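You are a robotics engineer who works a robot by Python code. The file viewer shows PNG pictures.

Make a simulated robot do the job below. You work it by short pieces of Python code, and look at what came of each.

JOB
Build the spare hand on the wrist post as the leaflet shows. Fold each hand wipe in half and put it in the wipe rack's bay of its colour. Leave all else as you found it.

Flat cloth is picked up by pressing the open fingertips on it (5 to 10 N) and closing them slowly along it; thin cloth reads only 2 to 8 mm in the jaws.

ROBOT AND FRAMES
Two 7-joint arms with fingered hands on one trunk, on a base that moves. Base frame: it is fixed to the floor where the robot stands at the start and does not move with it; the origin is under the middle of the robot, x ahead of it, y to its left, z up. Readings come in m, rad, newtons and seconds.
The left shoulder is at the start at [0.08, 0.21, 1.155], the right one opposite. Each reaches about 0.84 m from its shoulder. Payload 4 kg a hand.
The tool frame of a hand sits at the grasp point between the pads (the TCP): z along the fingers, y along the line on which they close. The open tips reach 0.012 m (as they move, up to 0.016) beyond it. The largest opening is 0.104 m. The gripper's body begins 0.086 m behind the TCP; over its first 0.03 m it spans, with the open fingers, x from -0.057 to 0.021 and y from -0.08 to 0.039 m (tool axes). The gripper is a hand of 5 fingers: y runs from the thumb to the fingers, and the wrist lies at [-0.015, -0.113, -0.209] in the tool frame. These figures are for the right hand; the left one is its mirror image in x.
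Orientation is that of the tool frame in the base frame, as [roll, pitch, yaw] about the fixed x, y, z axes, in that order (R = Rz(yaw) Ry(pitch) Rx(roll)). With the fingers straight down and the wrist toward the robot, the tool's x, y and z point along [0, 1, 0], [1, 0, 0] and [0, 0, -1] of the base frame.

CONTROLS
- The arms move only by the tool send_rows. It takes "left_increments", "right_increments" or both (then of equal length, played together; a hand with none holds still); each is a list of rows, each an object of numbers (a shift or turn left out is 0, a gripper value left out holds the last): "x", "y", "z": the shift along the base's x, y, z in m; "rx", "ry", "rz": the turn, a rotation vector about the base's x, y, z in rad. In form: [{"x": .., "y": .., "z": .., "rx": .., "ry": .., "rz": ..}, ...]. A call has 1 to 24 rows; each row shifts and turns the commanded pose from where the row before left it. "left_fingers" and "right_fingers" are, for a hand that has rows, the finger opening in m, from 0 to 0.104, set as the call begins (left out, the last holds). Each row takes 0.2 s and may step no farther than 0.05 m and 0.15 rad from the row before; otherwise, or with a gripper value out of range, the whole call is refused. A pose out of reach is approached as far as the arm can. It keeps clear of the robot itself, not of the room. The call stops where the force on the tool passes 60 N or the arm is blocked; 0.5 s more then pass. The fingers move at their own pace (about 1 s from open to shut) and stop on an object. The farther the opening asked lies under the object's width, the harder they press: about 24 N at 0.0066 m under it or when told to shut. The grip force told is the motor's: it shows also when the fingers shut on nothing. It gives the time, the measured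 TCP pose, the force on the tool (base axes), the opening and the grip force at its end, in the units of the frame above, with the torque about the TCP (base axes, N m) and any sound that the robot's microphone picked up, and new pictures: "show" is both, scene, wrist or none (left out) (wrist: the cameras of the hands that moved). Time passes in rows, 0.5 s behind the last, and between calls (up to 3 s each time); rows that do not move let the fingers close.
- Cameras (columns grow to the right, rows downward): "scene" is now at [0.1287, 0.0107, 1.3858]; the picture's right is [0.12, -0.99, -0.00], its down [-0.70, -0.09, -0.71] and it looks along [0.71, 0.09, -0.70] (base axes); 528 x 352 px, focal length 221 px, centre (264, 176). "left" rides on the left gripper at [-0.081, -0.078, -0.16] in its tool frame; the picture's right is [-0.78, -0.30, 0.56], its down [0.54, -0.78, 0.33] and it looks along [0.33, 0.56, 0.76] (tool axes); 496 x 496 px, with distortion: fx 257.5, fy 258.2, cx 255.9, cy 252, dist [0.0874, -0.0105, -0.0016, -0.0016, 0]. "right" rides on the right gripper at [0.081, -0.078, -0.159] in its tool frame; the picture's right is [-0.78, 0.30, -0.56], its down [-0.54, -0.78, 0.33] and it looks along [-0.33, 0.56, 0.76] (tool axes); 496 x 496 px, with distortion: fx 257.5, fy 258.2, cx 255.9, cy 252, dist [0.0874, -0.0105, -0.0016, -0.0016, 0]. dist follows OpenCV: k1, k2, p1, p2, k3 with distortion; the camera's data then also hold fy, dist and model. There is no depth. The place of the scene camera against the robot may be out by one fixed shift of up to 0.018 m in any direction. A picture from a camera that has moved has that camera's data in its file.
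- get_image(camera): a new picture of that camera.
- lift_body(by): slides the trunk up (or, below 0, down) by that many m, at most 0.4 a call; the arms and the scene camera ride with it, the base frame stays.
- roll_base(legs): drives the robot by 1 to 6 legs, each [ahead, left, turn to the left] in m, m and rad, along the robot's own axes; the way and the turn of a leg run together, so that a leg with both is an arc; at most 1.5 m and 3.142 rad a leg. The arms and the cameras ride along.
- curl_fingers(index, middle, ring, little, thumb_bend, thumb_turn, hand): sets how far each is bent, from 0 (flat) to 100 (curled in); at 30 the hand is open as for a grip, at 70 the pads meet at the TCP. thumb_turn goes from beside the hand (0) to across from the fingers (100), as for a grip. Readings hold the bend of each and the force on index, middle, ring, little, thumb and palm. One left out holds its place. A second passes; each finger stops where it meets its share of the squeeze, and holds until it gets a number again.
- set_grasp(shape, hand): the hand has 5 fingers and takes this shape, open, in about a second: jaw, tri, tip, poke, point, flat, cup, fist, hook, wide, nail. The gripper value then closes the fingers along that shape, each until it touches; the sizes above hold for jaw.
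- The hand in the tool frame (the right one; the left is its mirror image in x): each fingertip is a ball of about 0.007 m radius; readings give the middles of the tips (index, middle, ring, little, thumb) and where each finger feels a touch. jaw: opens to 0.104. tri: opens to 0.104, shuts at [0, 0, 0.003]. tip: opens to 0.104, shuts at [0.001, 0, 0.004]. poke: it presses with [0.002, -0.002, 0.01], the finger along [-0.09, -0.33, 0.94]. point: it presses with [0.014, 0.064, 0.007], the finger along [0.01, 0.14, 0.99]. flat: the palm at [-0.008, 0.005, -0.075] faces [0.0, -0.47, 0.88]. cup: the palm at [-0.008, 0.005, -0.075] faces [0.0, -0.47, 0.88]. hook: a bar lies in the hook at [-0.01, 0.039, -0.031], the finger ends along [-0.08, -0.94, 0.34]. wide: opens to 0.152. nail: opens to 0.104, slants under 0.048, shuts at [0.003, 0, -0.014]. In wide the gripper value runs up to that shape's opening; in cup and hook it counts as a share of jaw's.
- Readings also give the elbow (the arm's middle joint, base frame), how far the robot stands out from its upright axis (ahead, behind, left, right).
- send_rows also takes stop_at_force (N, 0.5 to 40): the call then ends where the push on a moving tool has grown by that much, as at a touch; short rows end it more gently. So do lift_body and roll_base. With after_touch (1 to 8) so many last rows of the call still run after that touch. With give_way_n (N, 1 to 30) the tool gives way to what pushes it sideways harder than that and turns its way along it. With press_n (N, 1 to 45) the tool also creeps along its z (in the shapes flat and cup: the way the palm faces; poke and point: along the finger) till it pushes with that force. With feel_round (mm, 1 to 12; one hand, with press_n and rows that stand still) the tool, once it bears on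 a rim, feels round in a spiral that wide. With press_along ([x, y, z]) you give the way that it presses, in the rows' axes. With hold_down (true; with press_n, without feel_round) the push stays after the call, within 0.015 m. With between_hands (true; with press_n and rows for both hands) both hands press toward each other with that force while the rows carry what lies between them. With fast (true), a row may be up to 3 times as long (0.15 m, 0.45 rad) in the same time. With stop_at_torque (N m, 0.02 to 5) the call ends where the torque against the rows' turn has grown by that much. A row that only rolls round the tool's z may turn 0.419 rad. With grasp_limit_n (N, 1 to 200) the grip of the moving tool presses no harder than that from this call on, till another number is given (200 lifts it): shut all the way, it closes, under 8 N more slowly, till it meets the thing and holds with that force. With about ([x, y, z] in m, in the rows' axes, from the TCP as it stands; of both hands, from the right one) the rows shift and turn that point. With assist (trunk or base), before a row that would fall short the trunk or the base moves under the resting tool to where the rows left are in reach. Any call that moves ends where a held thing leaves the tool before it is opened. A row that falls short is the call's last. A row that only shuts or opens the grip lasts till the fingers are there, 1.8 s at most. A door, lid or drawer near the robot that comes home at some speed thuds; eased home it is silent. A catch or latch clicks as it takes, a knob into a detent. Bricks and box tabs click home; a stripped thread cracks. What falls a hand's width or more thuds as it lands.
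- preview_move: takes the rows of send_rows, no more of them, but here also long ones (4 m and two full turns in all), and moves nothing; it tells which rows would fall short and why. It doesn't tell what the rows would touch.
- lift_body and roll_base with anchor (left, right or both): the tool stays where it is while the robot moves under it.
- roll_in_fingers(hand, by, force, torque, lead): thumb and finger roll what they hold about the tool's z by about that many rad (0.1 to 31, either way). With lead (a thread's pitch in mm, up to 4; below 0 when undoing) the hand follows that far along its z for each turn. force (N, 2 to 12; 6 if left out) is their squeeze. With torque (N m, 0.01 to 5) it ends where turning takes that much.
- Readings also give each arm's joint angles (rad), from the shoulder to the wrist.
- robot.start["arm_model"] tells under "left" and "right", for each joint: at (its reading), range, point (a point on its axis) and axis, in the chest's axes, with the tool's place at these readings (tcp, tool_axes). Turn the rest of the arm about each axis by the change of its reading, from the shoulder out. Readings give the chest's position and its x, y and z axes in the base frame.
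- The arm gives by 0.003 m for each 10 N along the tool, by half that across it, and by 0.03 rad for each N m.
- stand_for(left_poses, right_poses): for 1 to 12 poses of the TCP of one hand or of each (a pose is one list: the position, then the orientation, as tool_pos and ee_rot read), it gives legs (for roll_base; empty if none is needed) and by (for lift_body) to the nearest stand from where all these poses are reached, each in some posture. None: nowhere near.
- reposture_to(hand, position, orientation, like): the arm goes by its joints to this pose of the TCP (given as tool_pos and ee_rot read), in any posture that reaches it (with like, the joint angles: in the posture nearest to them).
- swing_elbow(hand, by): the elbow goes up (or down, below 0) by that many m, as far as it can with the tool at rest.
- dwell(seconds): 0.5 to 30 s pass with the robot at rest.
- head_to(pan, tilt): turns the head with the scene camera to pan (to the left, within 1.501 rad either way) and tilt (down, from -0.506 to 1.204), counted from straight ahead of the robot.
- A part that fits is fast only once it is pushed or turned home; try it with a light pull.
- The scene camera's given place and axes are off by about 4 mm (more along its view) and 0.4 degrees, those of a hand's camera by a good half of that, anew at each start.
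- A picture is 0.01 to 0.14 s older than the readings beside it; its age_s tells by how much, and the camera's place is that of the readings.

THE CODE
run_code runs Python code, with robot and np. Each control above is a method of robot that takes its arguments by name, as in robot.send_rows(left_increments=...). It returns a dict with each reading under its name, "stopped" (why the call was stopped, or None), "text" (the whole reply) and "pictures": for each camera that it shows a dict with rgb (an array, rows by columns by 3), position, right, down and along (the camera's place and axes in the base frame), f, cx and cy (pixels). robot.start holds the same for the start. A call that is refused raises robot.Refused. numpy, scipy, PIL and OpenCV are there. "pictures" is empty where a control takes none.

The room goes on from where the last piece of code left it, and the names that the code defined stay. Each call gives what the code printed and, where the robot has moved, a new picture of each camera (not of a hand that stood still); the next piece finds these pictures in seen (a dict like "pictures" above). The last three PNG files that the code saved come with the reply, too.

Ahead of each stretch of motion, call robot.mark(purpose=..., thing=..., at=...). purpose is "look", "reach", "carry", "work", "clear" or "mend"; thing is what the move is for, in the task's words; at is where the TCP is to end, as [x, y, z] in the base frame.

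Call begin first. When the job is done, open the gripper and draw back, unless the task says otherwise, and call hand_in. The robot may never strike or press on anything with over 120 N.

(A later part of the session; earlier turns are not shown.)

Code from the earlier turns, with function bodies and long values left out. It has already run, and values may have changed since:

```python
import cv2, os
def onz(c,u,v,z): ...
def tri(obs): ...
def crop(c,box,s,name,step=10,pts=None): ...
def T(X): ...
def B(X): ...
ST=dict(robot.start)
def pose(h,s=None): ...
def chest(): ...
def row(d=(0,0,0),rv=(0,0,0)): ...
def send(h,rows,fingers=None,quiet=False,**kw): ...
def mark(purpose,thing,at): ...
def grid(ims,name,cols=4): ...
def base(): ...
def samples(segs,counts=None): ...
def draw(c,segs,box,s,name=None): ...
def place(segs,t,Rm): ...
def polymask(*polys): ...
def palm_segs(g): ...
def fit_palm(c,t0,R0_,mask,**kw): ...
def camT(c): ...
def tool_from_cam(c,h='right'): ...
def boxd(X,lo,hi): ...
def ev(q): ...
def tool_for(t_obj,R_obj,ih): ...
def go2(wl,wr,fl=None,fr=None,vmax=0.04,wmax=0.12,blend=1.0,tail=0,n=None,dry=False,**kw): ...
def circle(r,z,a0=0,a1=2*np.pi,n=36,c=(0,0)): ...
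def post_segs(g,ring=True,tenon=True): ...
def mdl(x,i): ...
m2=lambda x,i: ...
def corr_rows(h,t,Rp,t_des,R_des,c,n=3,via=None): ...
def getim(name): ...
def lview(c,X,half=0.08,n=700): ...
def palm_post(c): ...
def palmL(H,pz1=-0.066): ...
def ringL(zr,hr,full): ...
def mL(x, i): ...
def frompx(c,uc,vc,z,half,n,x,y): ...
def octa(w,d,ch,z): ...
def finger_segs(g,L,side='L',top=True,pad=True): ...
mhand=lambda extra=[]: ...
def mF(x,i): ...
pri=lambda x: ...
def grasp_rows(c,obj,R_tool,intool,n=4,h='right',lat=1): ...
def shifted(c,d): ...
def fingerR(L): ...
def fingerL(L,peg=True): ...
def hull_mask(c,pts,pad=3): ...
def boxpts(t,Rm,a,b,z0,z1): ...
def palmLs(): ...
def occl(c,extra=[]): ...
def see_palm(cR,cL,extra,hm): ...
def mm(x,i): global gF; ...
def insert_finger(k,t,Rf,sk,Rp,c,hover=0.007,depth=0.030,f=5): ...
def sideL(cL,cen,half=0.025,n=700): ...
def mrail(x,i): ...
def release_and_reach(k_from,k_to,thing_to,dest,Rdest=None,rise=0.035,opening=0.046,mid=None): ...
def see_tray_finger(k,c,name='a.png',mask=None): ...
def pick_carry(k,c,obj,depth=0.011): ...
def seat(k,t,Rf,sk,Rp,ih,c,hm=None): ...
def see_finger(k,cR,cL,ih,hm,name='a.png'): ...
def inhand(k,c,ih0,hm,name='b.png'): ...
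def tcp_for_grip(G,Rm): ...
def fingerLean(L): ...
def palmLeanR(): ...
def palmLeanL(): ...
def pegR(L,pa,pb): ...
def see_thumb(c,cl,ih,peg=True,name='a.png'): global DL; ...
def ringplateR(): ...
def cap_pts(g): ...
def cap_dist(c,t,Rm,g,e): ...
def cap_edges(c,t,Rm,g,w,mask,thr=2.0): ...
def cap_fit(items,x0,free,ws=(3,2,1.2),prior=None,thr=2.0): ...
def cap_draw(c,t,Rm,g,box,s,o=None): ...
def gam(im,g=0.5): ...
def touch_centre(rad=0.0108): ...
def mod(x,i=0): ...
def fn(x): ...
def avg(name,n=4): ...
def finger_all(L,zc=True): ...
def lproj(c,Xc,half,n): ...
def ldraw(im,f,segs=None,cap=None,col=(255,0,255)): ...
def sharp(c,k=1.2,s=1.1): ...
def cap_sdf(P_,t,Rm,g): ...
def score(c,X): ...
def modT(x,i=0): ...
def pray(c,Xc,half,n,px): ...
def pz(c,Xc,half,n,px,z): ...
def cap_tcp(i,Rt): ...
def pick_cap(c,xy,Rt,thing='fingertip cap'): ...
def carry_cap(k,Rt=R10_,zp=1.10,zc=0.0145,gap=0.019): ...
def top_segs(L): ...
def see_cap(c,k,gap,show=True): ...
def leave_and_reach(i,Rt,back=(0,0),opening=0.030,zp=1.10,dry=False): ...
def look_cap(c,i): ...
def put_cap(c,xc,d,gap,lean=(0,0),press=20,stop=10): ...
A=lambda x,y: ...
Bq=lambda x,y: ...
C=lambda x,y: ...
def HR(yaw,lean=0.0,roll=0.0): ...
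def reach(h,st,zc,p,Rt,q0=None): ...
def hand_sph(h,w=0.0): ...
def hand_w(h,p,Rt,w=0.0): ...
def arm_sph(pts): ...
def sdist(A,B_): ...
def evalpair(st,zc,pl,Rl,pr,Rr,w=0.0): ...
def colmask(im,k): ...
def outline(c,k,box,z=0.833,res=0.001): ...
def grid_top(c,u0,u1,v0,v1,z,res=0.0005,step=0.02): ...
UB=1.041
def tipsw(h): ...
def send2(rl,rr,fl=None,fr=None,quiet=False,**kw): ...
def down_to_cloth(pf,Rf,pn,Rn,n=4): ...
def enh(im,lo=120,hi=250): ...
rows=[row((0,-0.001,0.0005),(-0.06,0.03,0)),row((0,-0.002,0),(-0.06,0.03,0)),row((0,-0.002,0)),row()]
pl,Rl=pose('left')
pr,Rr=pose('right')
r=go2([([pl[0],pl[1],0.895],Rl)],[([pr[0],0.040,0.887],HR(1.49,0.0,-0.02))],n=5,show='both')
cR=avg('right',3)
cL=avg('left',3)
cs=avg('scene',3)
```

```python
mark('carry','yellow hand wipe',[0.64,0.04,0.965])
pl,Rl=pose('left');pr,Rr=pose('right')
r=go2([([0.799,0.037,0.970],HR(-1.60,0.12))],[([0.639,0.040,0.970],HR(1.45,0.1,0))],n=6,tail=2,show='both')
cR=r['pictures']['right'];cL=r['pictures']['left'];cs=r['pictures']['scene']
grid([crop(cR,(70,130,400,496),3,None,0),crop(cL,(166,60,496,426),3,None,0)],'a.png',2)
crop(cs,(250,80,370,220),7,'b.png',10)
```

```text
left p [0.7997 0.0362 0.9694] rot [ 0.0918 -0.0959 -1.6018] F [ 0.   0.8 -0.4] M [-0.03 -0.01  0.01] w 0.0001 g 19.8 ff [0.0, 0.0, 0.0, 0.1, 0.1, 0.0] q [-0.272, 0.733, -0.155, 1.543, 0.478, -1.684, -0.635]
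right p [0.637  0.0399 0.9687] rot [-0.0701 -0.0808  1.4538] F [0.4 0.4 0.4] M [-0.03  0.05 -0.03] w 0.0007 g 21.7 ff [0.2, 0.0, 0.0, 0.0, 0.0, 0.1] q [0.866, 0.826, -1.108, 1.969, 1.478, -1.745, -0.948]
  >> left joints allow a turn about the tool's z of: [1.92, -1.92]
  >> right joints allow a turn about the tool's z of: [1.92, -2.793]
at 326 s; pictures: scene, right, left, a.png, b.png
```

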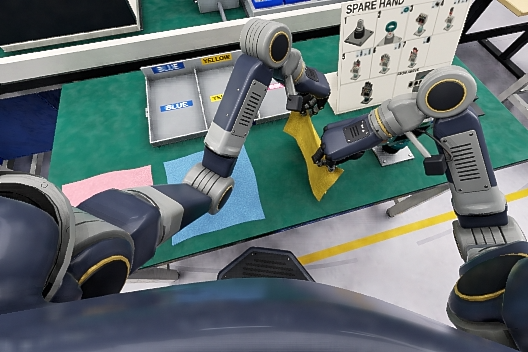

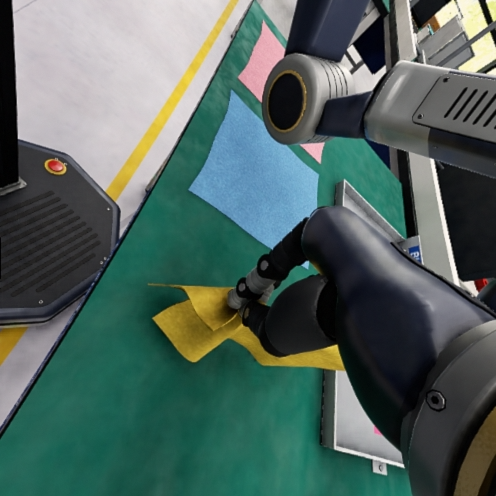

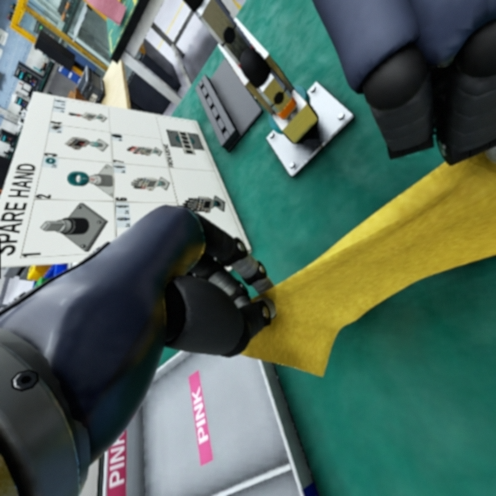

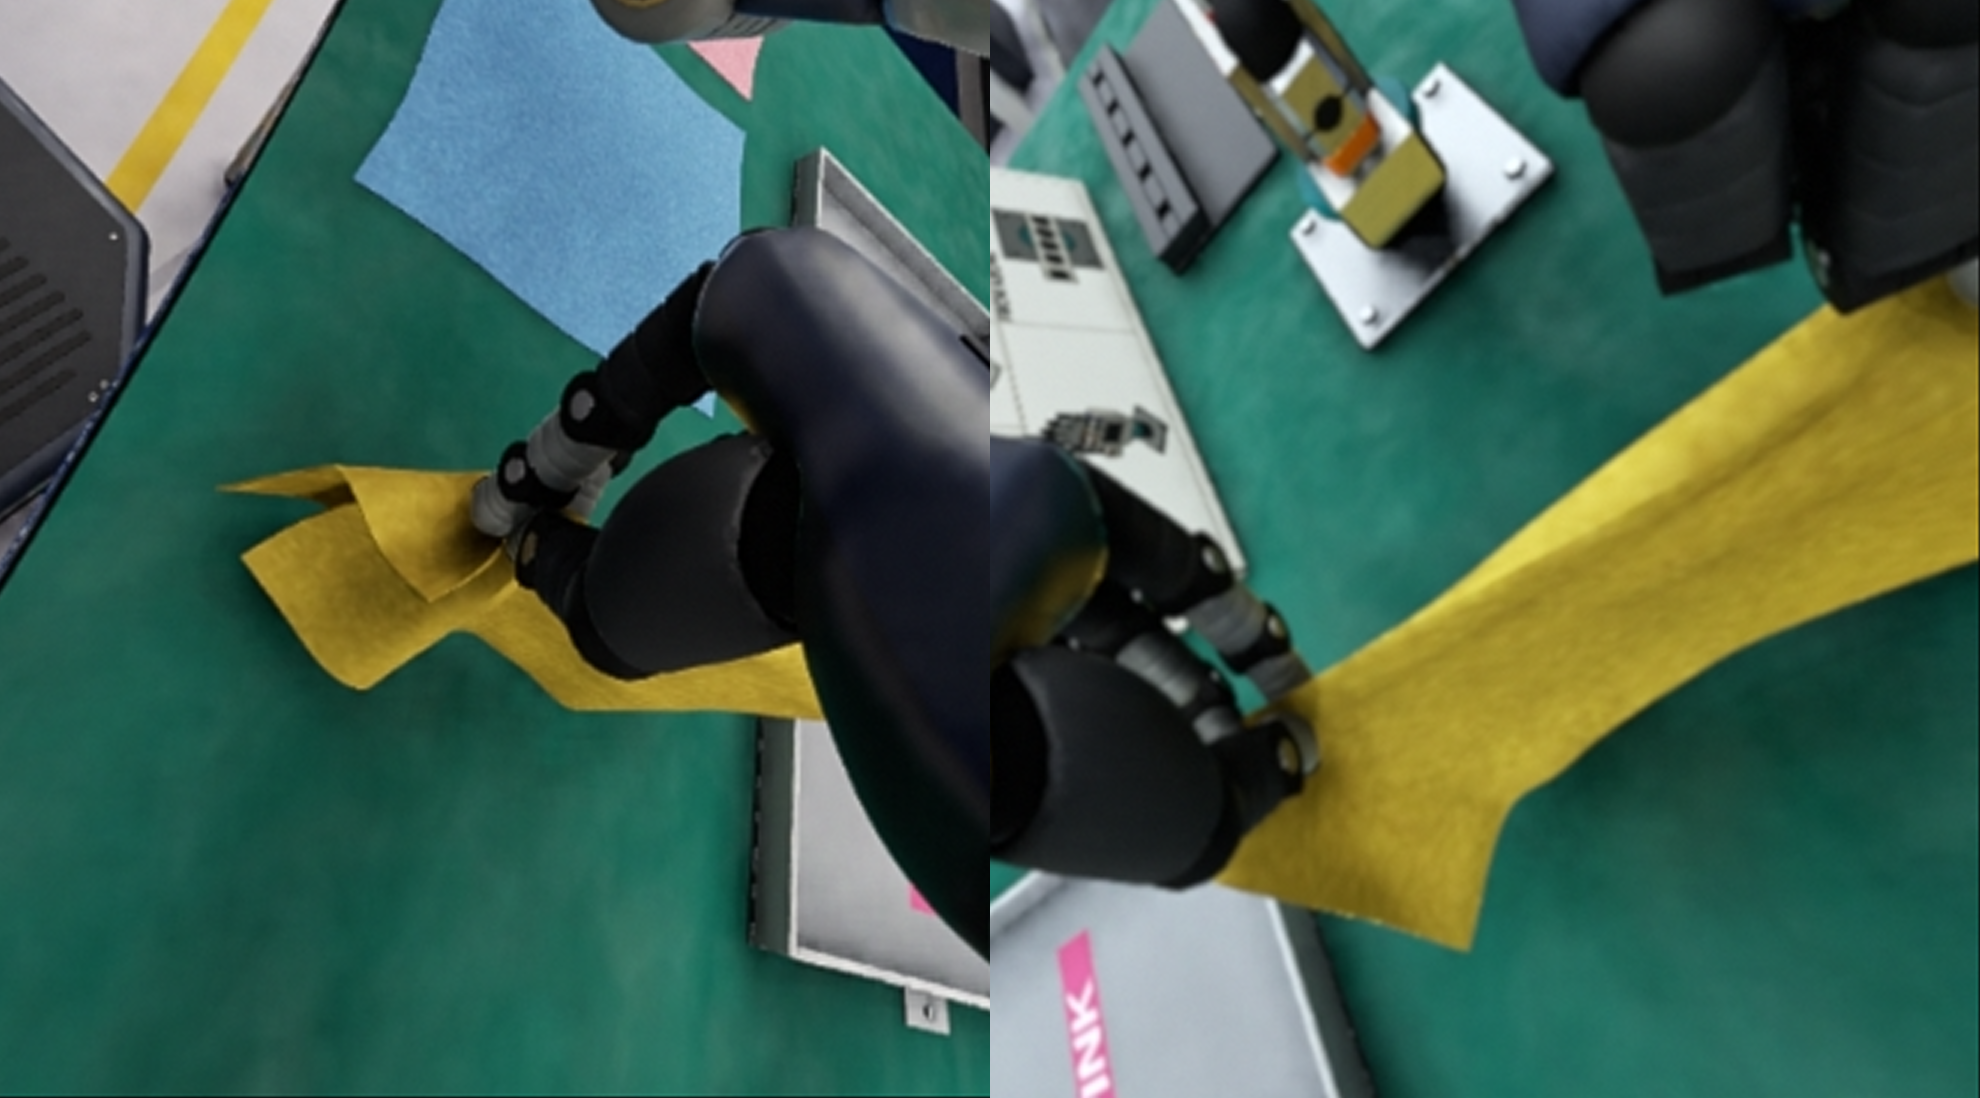

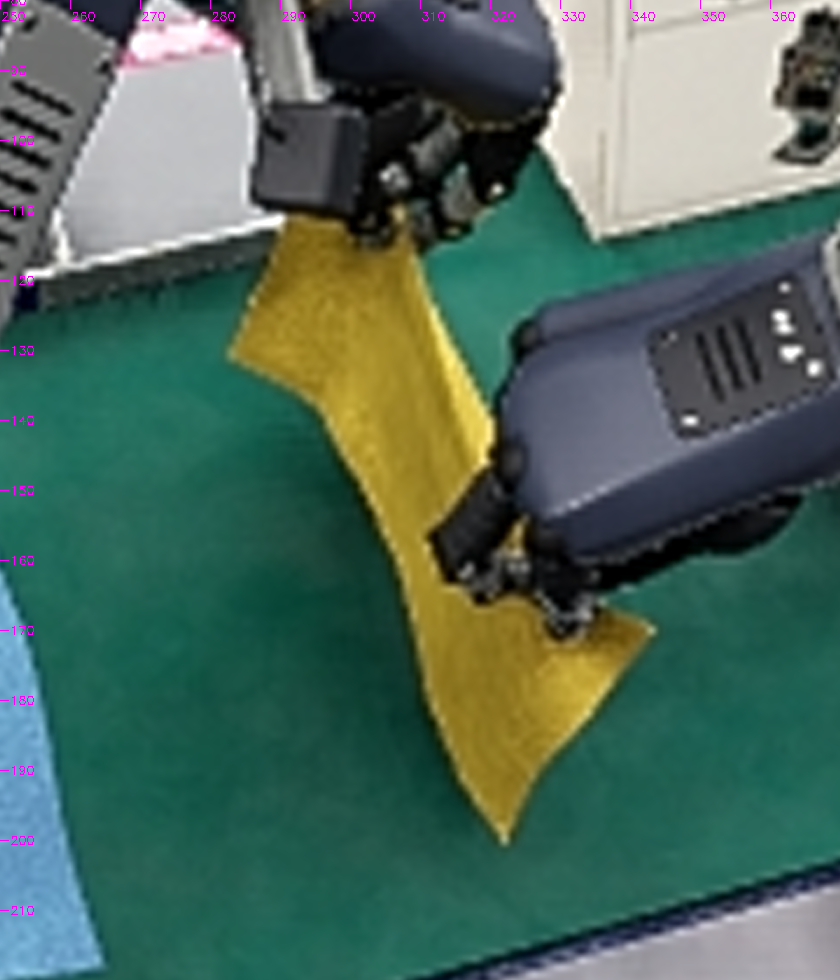

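```python
cR=avg('right',3);cL=avg('left',3);cs=avg('scene',3)
SOFF=np.array([0.004,0.006,0.0])
cs2=dict(cs);cs2['position']=np.array(cs['position'])+B(SOFF)
for nm,o in(('left near corner',[(cR,143,293),(cs2,322,200.5)]),('left near corner',[(cR,148,285),(cs2,322,200.5)]),('near apex',[(cR,213,330),(cs2,343.5,169.5)]),('left far corner',[(cL,325.5,376.5),(cs2,282.5,130.7)])):
    X,e=tri(o);print(nm,T(X).round(4),e)
for z in(0.833,0.85,0.87): print('right near corner',T(onz(cR,152,316,z)).round(4),T(onz(cR,191,360,z)).round(4),T(onz(cR,260,366,z)).round(4))
crop(cR,(130,260,360,400),7,'a.png',10)
print(T(ST['right_elbow']),T(ST['left_elbow']))
```

```text
left near corner [0.5903 0.0461 0.8567] [array([1.1, 0.3]), array([0.1, 0.4])]
left near corner [0.5876 0.0508 0.8699] [array([0.3, 0.1]), array([0. , 0.1])]
near apex [0.6183 0.0103 0.9639] [array([2.1, 1. ]), array([0. , 0.7])]
left far corner [0.8181 0.0874 0.8814] [array([ 0.5, -2.3]), array([-0.6, -0.3])]
right near corner [0.6126 0.0344 0.833 ] [0.6713 0.006  0.833 ] [0.7692 0.0243 0.833 ]
right near corner [0.6079 0.0306 0.85  ] [0.6631 0.0039 0.85  ] [0.7552 0.0211 0.85  ]
right near corner [0.6024 0.0262 0.87  ] [0.6534 0.0014 0.87  ] [0.7388 0.0174 0.87  ]
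[ 0.3898 -0.167   0.9988] [0.6524 0.3215 0.9725]
at 328 s; pictures: a.png
```

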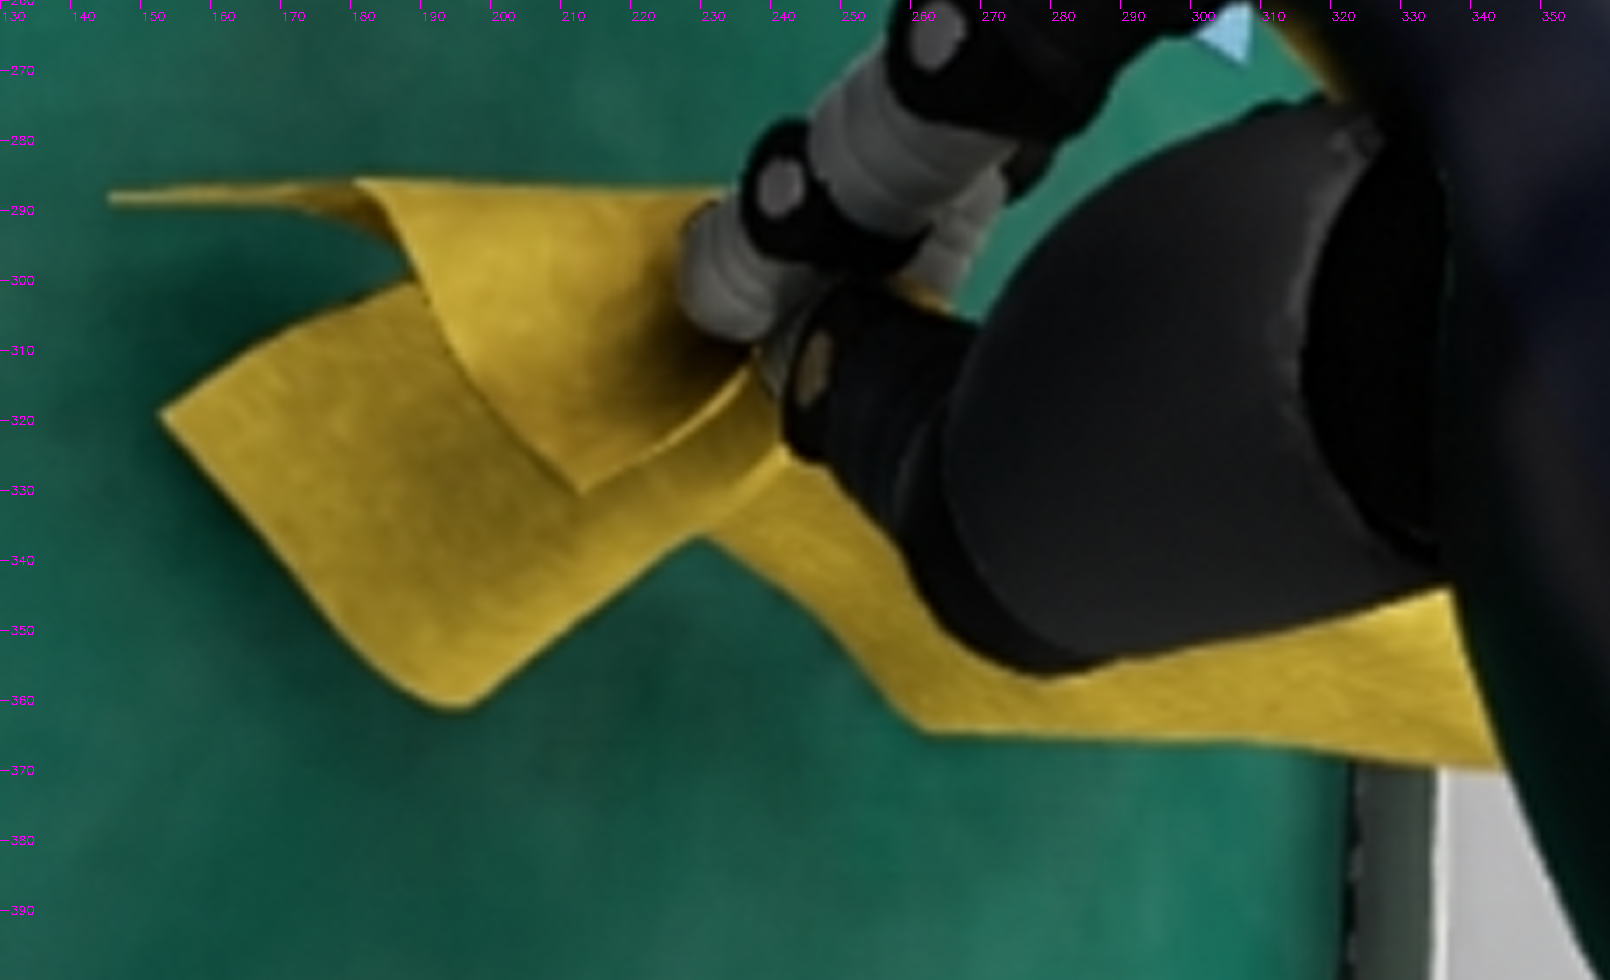

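```python
RfP=HR(-1.45,0.30);RnP=HR(1.30,0.28)
def pair(v,z,dv=0.008,dz=0.0,uc=UB,half=0.0805): return np.array([uc+half,v+dv/2,z+dz/2]),np.array([uc-half,v-dv/2,z-dz/2])
st=base();zc=chest()[0][2]
for v,z in((0.32,1.0),(0.30,0.96),(0.24,0.91),(0.186,0.856)):
    a,b=pair(v,z);print(v,z,evalpair(st,zc,a,RfP,b,RnP)[0])
W=[(0.08,1.01,0.76),(0.25,1.015,0.96),(0.315,1.0,UB)]
wl=[(pair(v,z,uc=uc)[0],R_) for (v,z,uc),R_ in zip(W,[HR(-1.57,0.15),HR(-1.48,0.27),RfP])]
wr=[(pair(v,z,uc=uc)[1],R_) for (v,z,uc),R_ in zip(W,[HR(1.42,0.13),HR(1.33,0.25),RnP])]
r=go2(wl,wr,dry=True,vmax=0.035)
L_=[(0.29,0.965),(0.255,0.94),(0.215,0.895),(0.186,0.856)]
r=go2(wl+[(pair(v,z)[0],RfP) for v,z in L_],wr+[(pair(v,z)[1],RnP) for v,z in L_],dry=True,vmax=0.04)
```

```text
0.32 1.0 eL 0.000 dL 0.560 eR 0.000 dR 0.567 | hands 0.031 arms 0.031 obst 0.189
0.3 0.96 eL 0.000 dL 0.563 eR 0.000 dR 0.565 | hands 0.031 arms 0.031 obst 0.169
0.24 0.91 eL 0.000 dL 0.574 eR 0.000 dR 0.561 | hands 0.031 arms 0.031 obst 0.134
0.186 0.856 eL 0.000 dL 0.596 eR 0.000 dR 0.569 | hands 0.031 arms 0.031 obst 0.117
14 every row is in reach
left fingertips at the last pose, as now bent (base frame): [[1.051, 0.486, 0.994], [1.066, 0.499, 1.0], [1.079, 0.503, 1.008], [1.09, 0.505, 1.024], [1.051, 0.5, 0.998]]
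right fingertips at the last pose, as now bent (base frame): [[0.89, 0.46, 0.996], [0.907, 0.469, 1.001], [0.904, 0.452, 1.069], [0.914, 0.448, 1.077], [0.9, 0.457, 1.0]]
17 every row is in reach
left fingertips at the last pose, as now bent (base frame): [[1.072, 0.358, 0.851], [1.087, 0.372, 0.857], [1.1, 0.376, 0.864], [1.11, 0.378, 0.88], [1.072, 0.373, 0.855]]
right fingertips at the last pose, as now bent (base frame): [[0.91, 0.333, 0.852], [0.928, 0.342, 0.857], [0.925, 0.325, 0.925], [0.934, 0.321, 0.933], [0.92, 0.33, 0.857]]
at 328 s; pictures: scene
```

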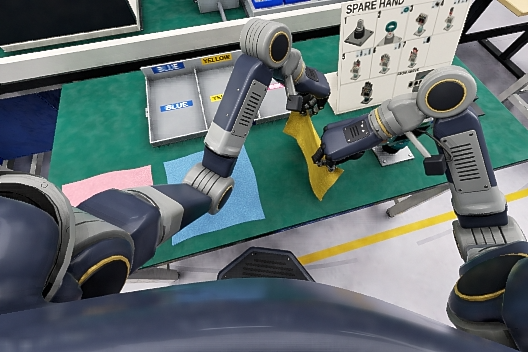

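```python
mark('carry','yellow hand wipe',pair(0.186,0.856)[1])
r=go2(wl,wr,vmax=0.035,tail=2,show='both')
cR=r['pictures']['right'];cL=r['pictures']['left'];cs=r['pictures']['scene']
grid([crop(cR,(70,130,400,496),3,None,0),crop(cL,(166,60,496,426),3,None,0)],'a.png',2)
crop(cs,(140,20,320,170),6,'b.png',10);print(T(ST['right_elbow']),T(ST['left_elbow']))
```

```text
left p [1.1199 0.3183 1.0015] rot [ 0.2227 -0.2446 -1.437 ] F [-0.3  0.   1.5] M [-0.01  0.01  0.  ] w 0.0001 g 19.3 ff [0.0, 0.1, 0.0, 0.1, 0.0, 0.0] q [0.38, 1.215, 0.03, 0.691, 0.611, -1.525, -1.463]
right p [0.9602 0.3105 1.0013] rot [-0.1795 -0.2345  1.2905] F [ 1.6  0.4 -0.1] M [0.04 0.01 0.03] w 0.0007 g 22.4 ff [0.1, 0.0, 0.0, 0.1, 0.0, 0.0] q [-0.428, 1.368, -0.925, 0.599, 1.292, -1.07, -0.948]
  >> left joints allow a turn about the tool's z of: [0.349, -1.396]
  >> right joints allow a turn about the tool's z of: [1.92, -0.349]
[0.6316 0.0381 1.1403] [0.779  0.4311 1.0879]
at 333 s; pictures: scene, right, left, a.png, b.png
```

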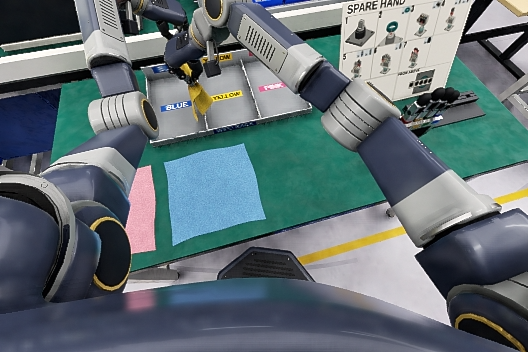

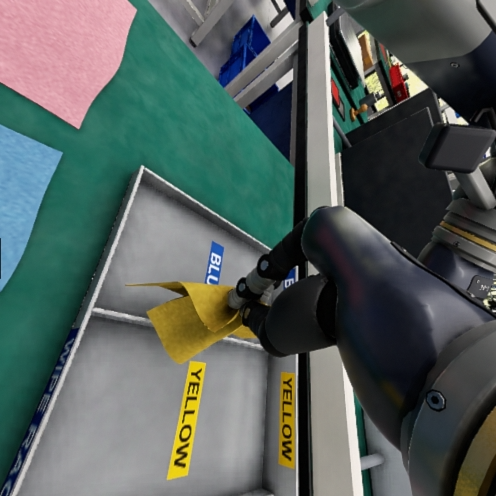

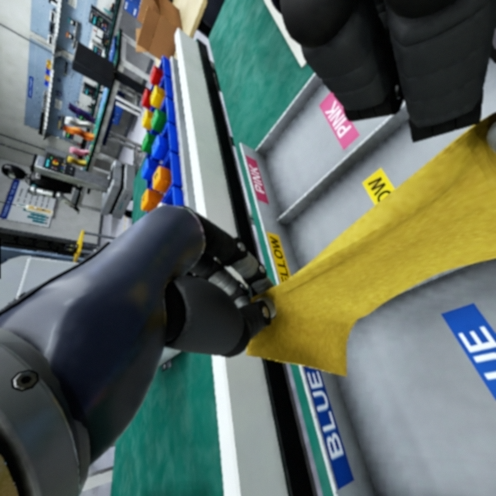

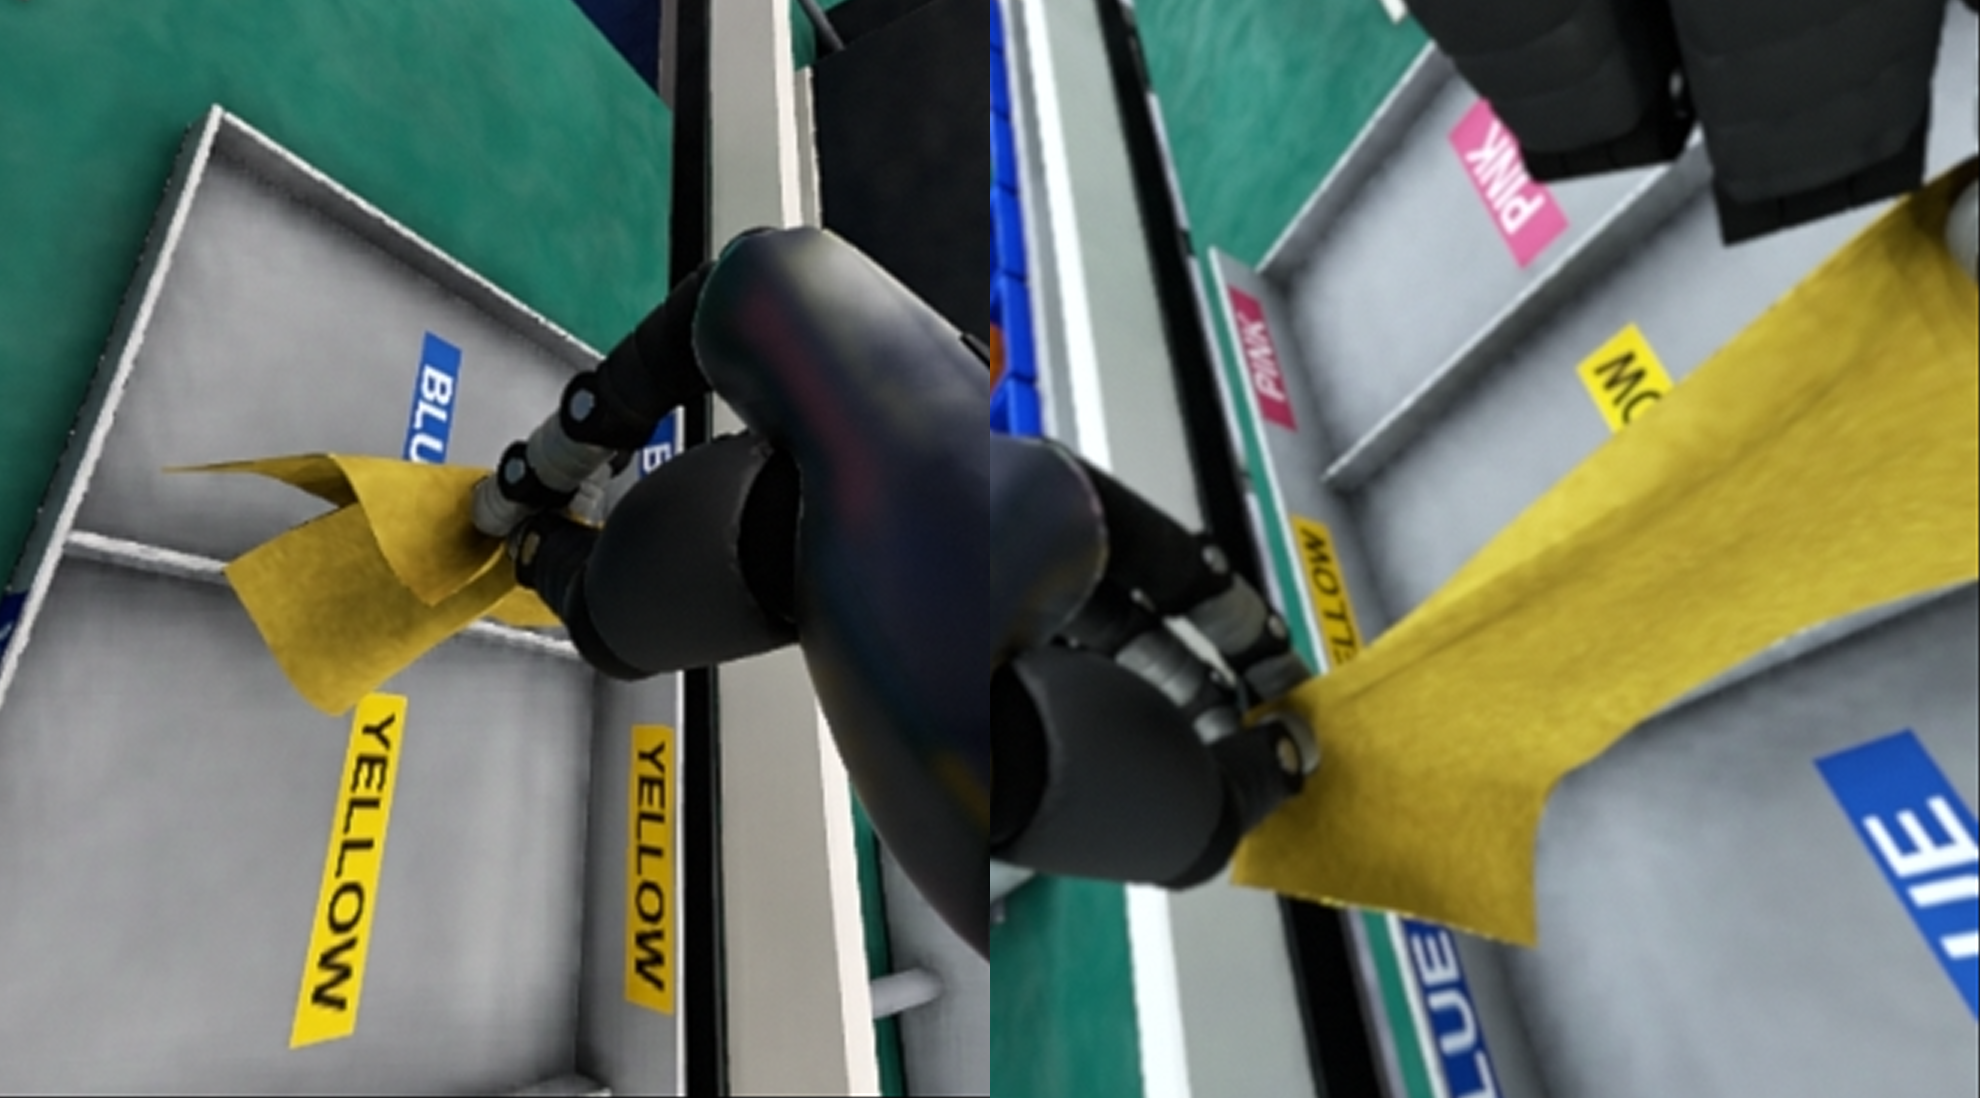

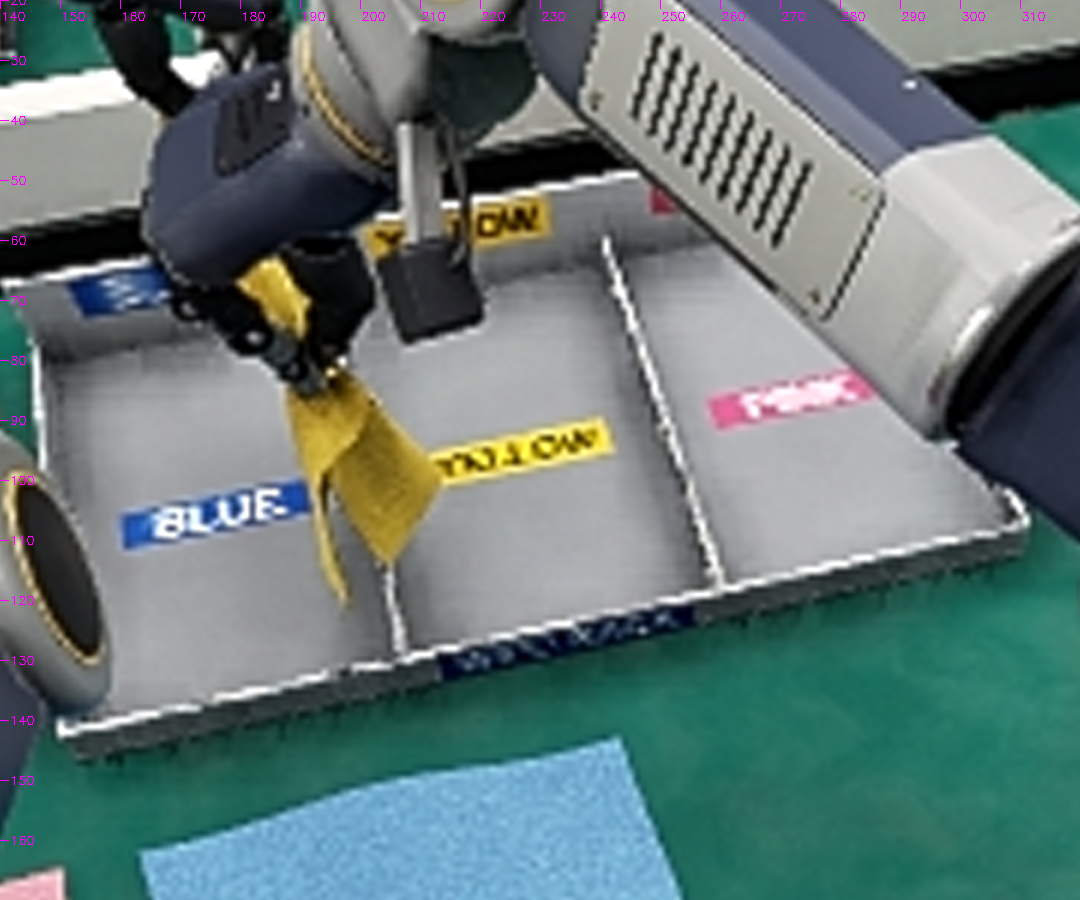

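```python
L_=[(0.308,0.965),(0.27,0.945),(0.228,0.912),(0.196,0.882)]
r=go2([(pair(v,z)[0],RfP) for v,z in L_],[(pair(v,z)[1],RnP) for v,z in L_],vmax=0.018,blend=0.7,tail=1,show='both')
cR=r['pictures']['right'];cL=r['pictures']['left'];cs=r['pictures']['scene']
grid([crop(cR,(70,130,400,496),3,None,0),crop(cL,(166,130,496,496),3,None,0)],'a.png',2)
crop(cs,(140,20,320,170),6,'b.png',10);print(T(ST['right_elbow']),T(ST['left_elbow']),chest()[0])
```

```text
left p [1.1217 0.1999 0.88  ] rot [ 0.2119 -0.247  -1.4336] F [-1.7 -0.2  0. ] M [ 0.02  0.04 -0.01] w 0.0001 g 20.3 ff [0.1, 0.1, 0.0, 0.0, 0.0, 0.1] q [0.178, 1.15, 0.023, 0.4, 0.606, -1.117, -1.499]
right p [0.9615 0.1929 0.8809] rot [-0.1855 -0.2371  1.294 ] F [ 1.5  0.2 -0.9] M [ 0.04 -0.01 -0.01] w 0.0007 g 22.2 ff [0.1, 0.0, 0.0, 0.0, 0.1, 0.0] q [-0.202, 1.127, -0.904, 0.635, 1.342, -1.0, -1.269]
  >> left joints allow a turn about the tool's z of: [0.175, -1.396]
  >> right joints allow a turn about the tool's z of: [2.269, -0.349]
[ 0.6016 -0.0209  1.0707] [0.7619 0.3751 1.0709] [0.3535 0.2692 1.2096]
at 337 s; pictures: scene, right, left, a.png, b.png
```

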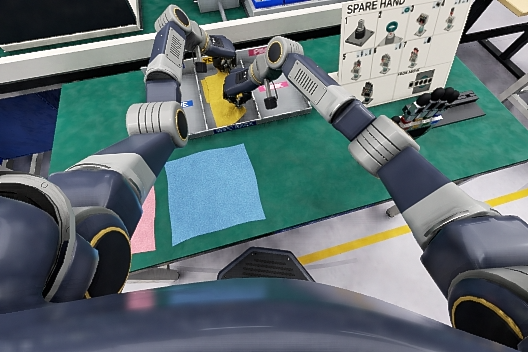

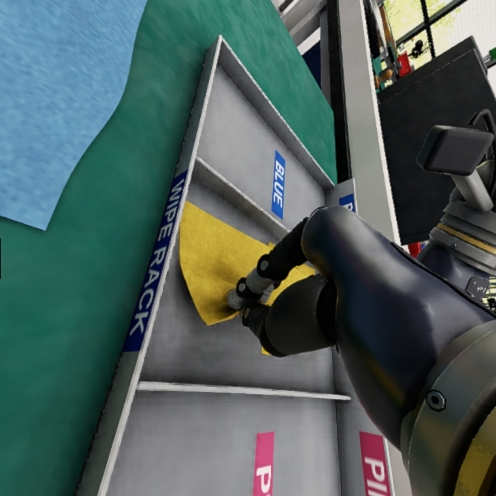

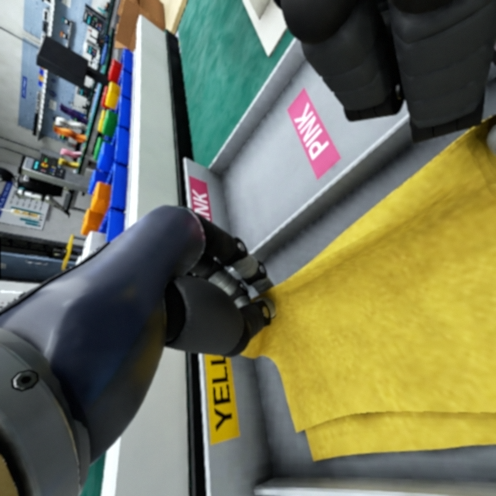

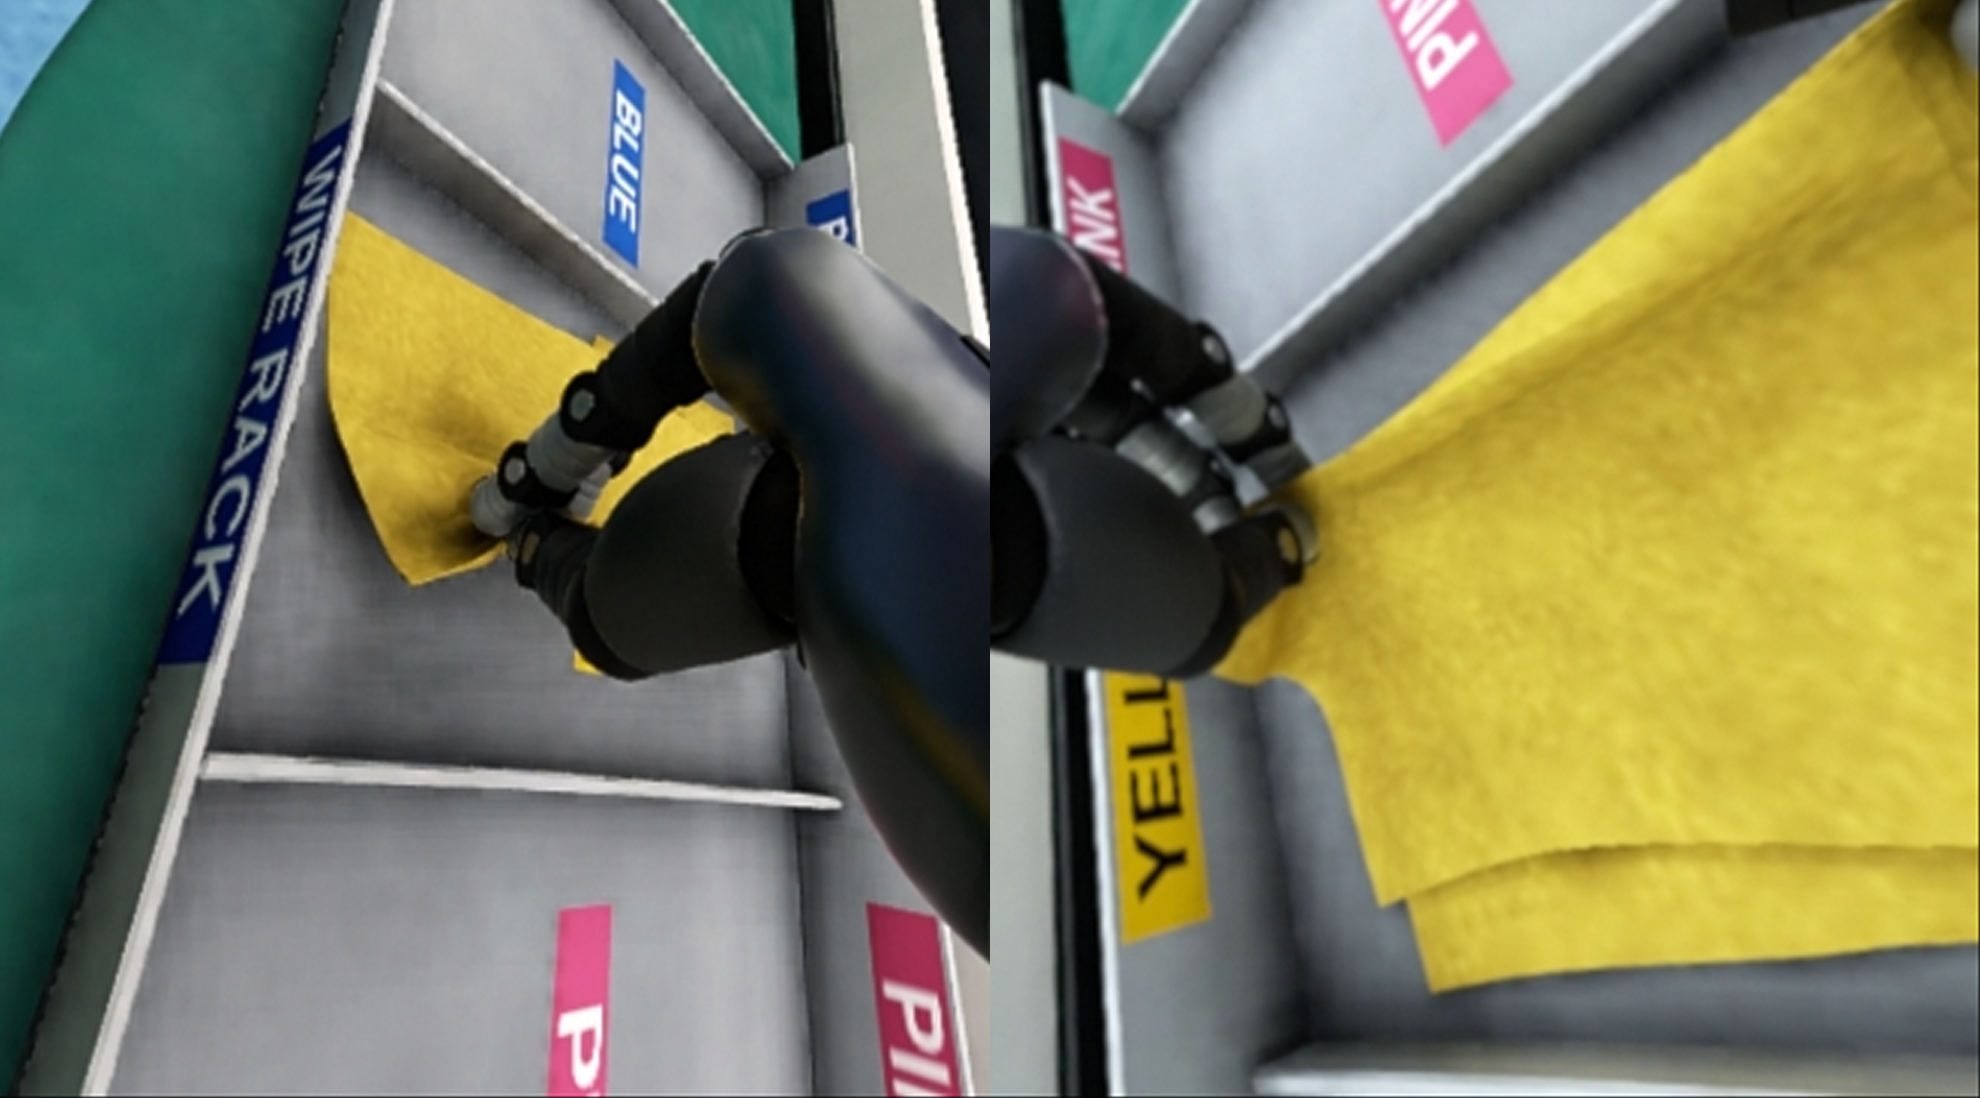

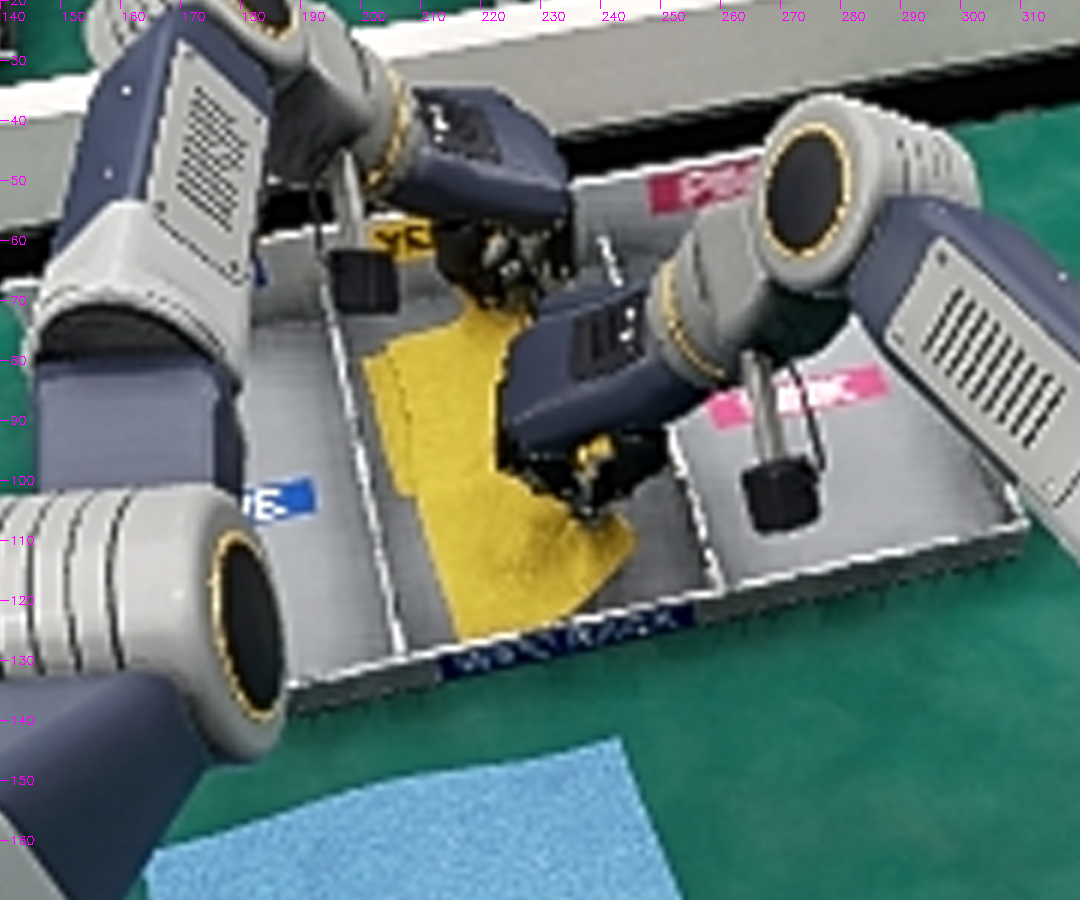

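```python
import inspect
print(pose('left'), pose('right'))
```

```text
(array([1.1217, 0.1999, 0.88  ]), array([[ 0.9485,  0.1192,  0.2936],
       [ 0.1259, -0.992 , -0.004 ],
       [ 0.2907,  0.0407, -0.9559]])) (array([0.9615, 0.1929, 0.8809]), array([[-0.9266,  0.2546,  0.2766],
       [ 0.264 ,  0.9645, -0.0034],
       [-0.2677,  0.0699, -0.961 ]]))
at 337 s; pictures: none, as the robot has not moved
```

```python
from PIL import Image
cs=avg('scene');cl=avg('left');cr=avg('right')
Image.fromarray(cv2.resize(cs['rgb'],None,fx=2,fy=2,interpolation=cv2.INTER_CUBIC)).save('s.png')
Image.fromarray(cv2.resize(cl['rgb'],None,fx=2,fy=2,interpolation=cv2.INTER_CUBIC)).save('l.png')
Image.fromarray(cv2.resize(cr['rgb'],None,fx=2,fy=2,interpolation=cv2.INTER_CUBIC)).save('r.png')
```

```text
at 337 s; pictures: s.png, l.png, r.png
```

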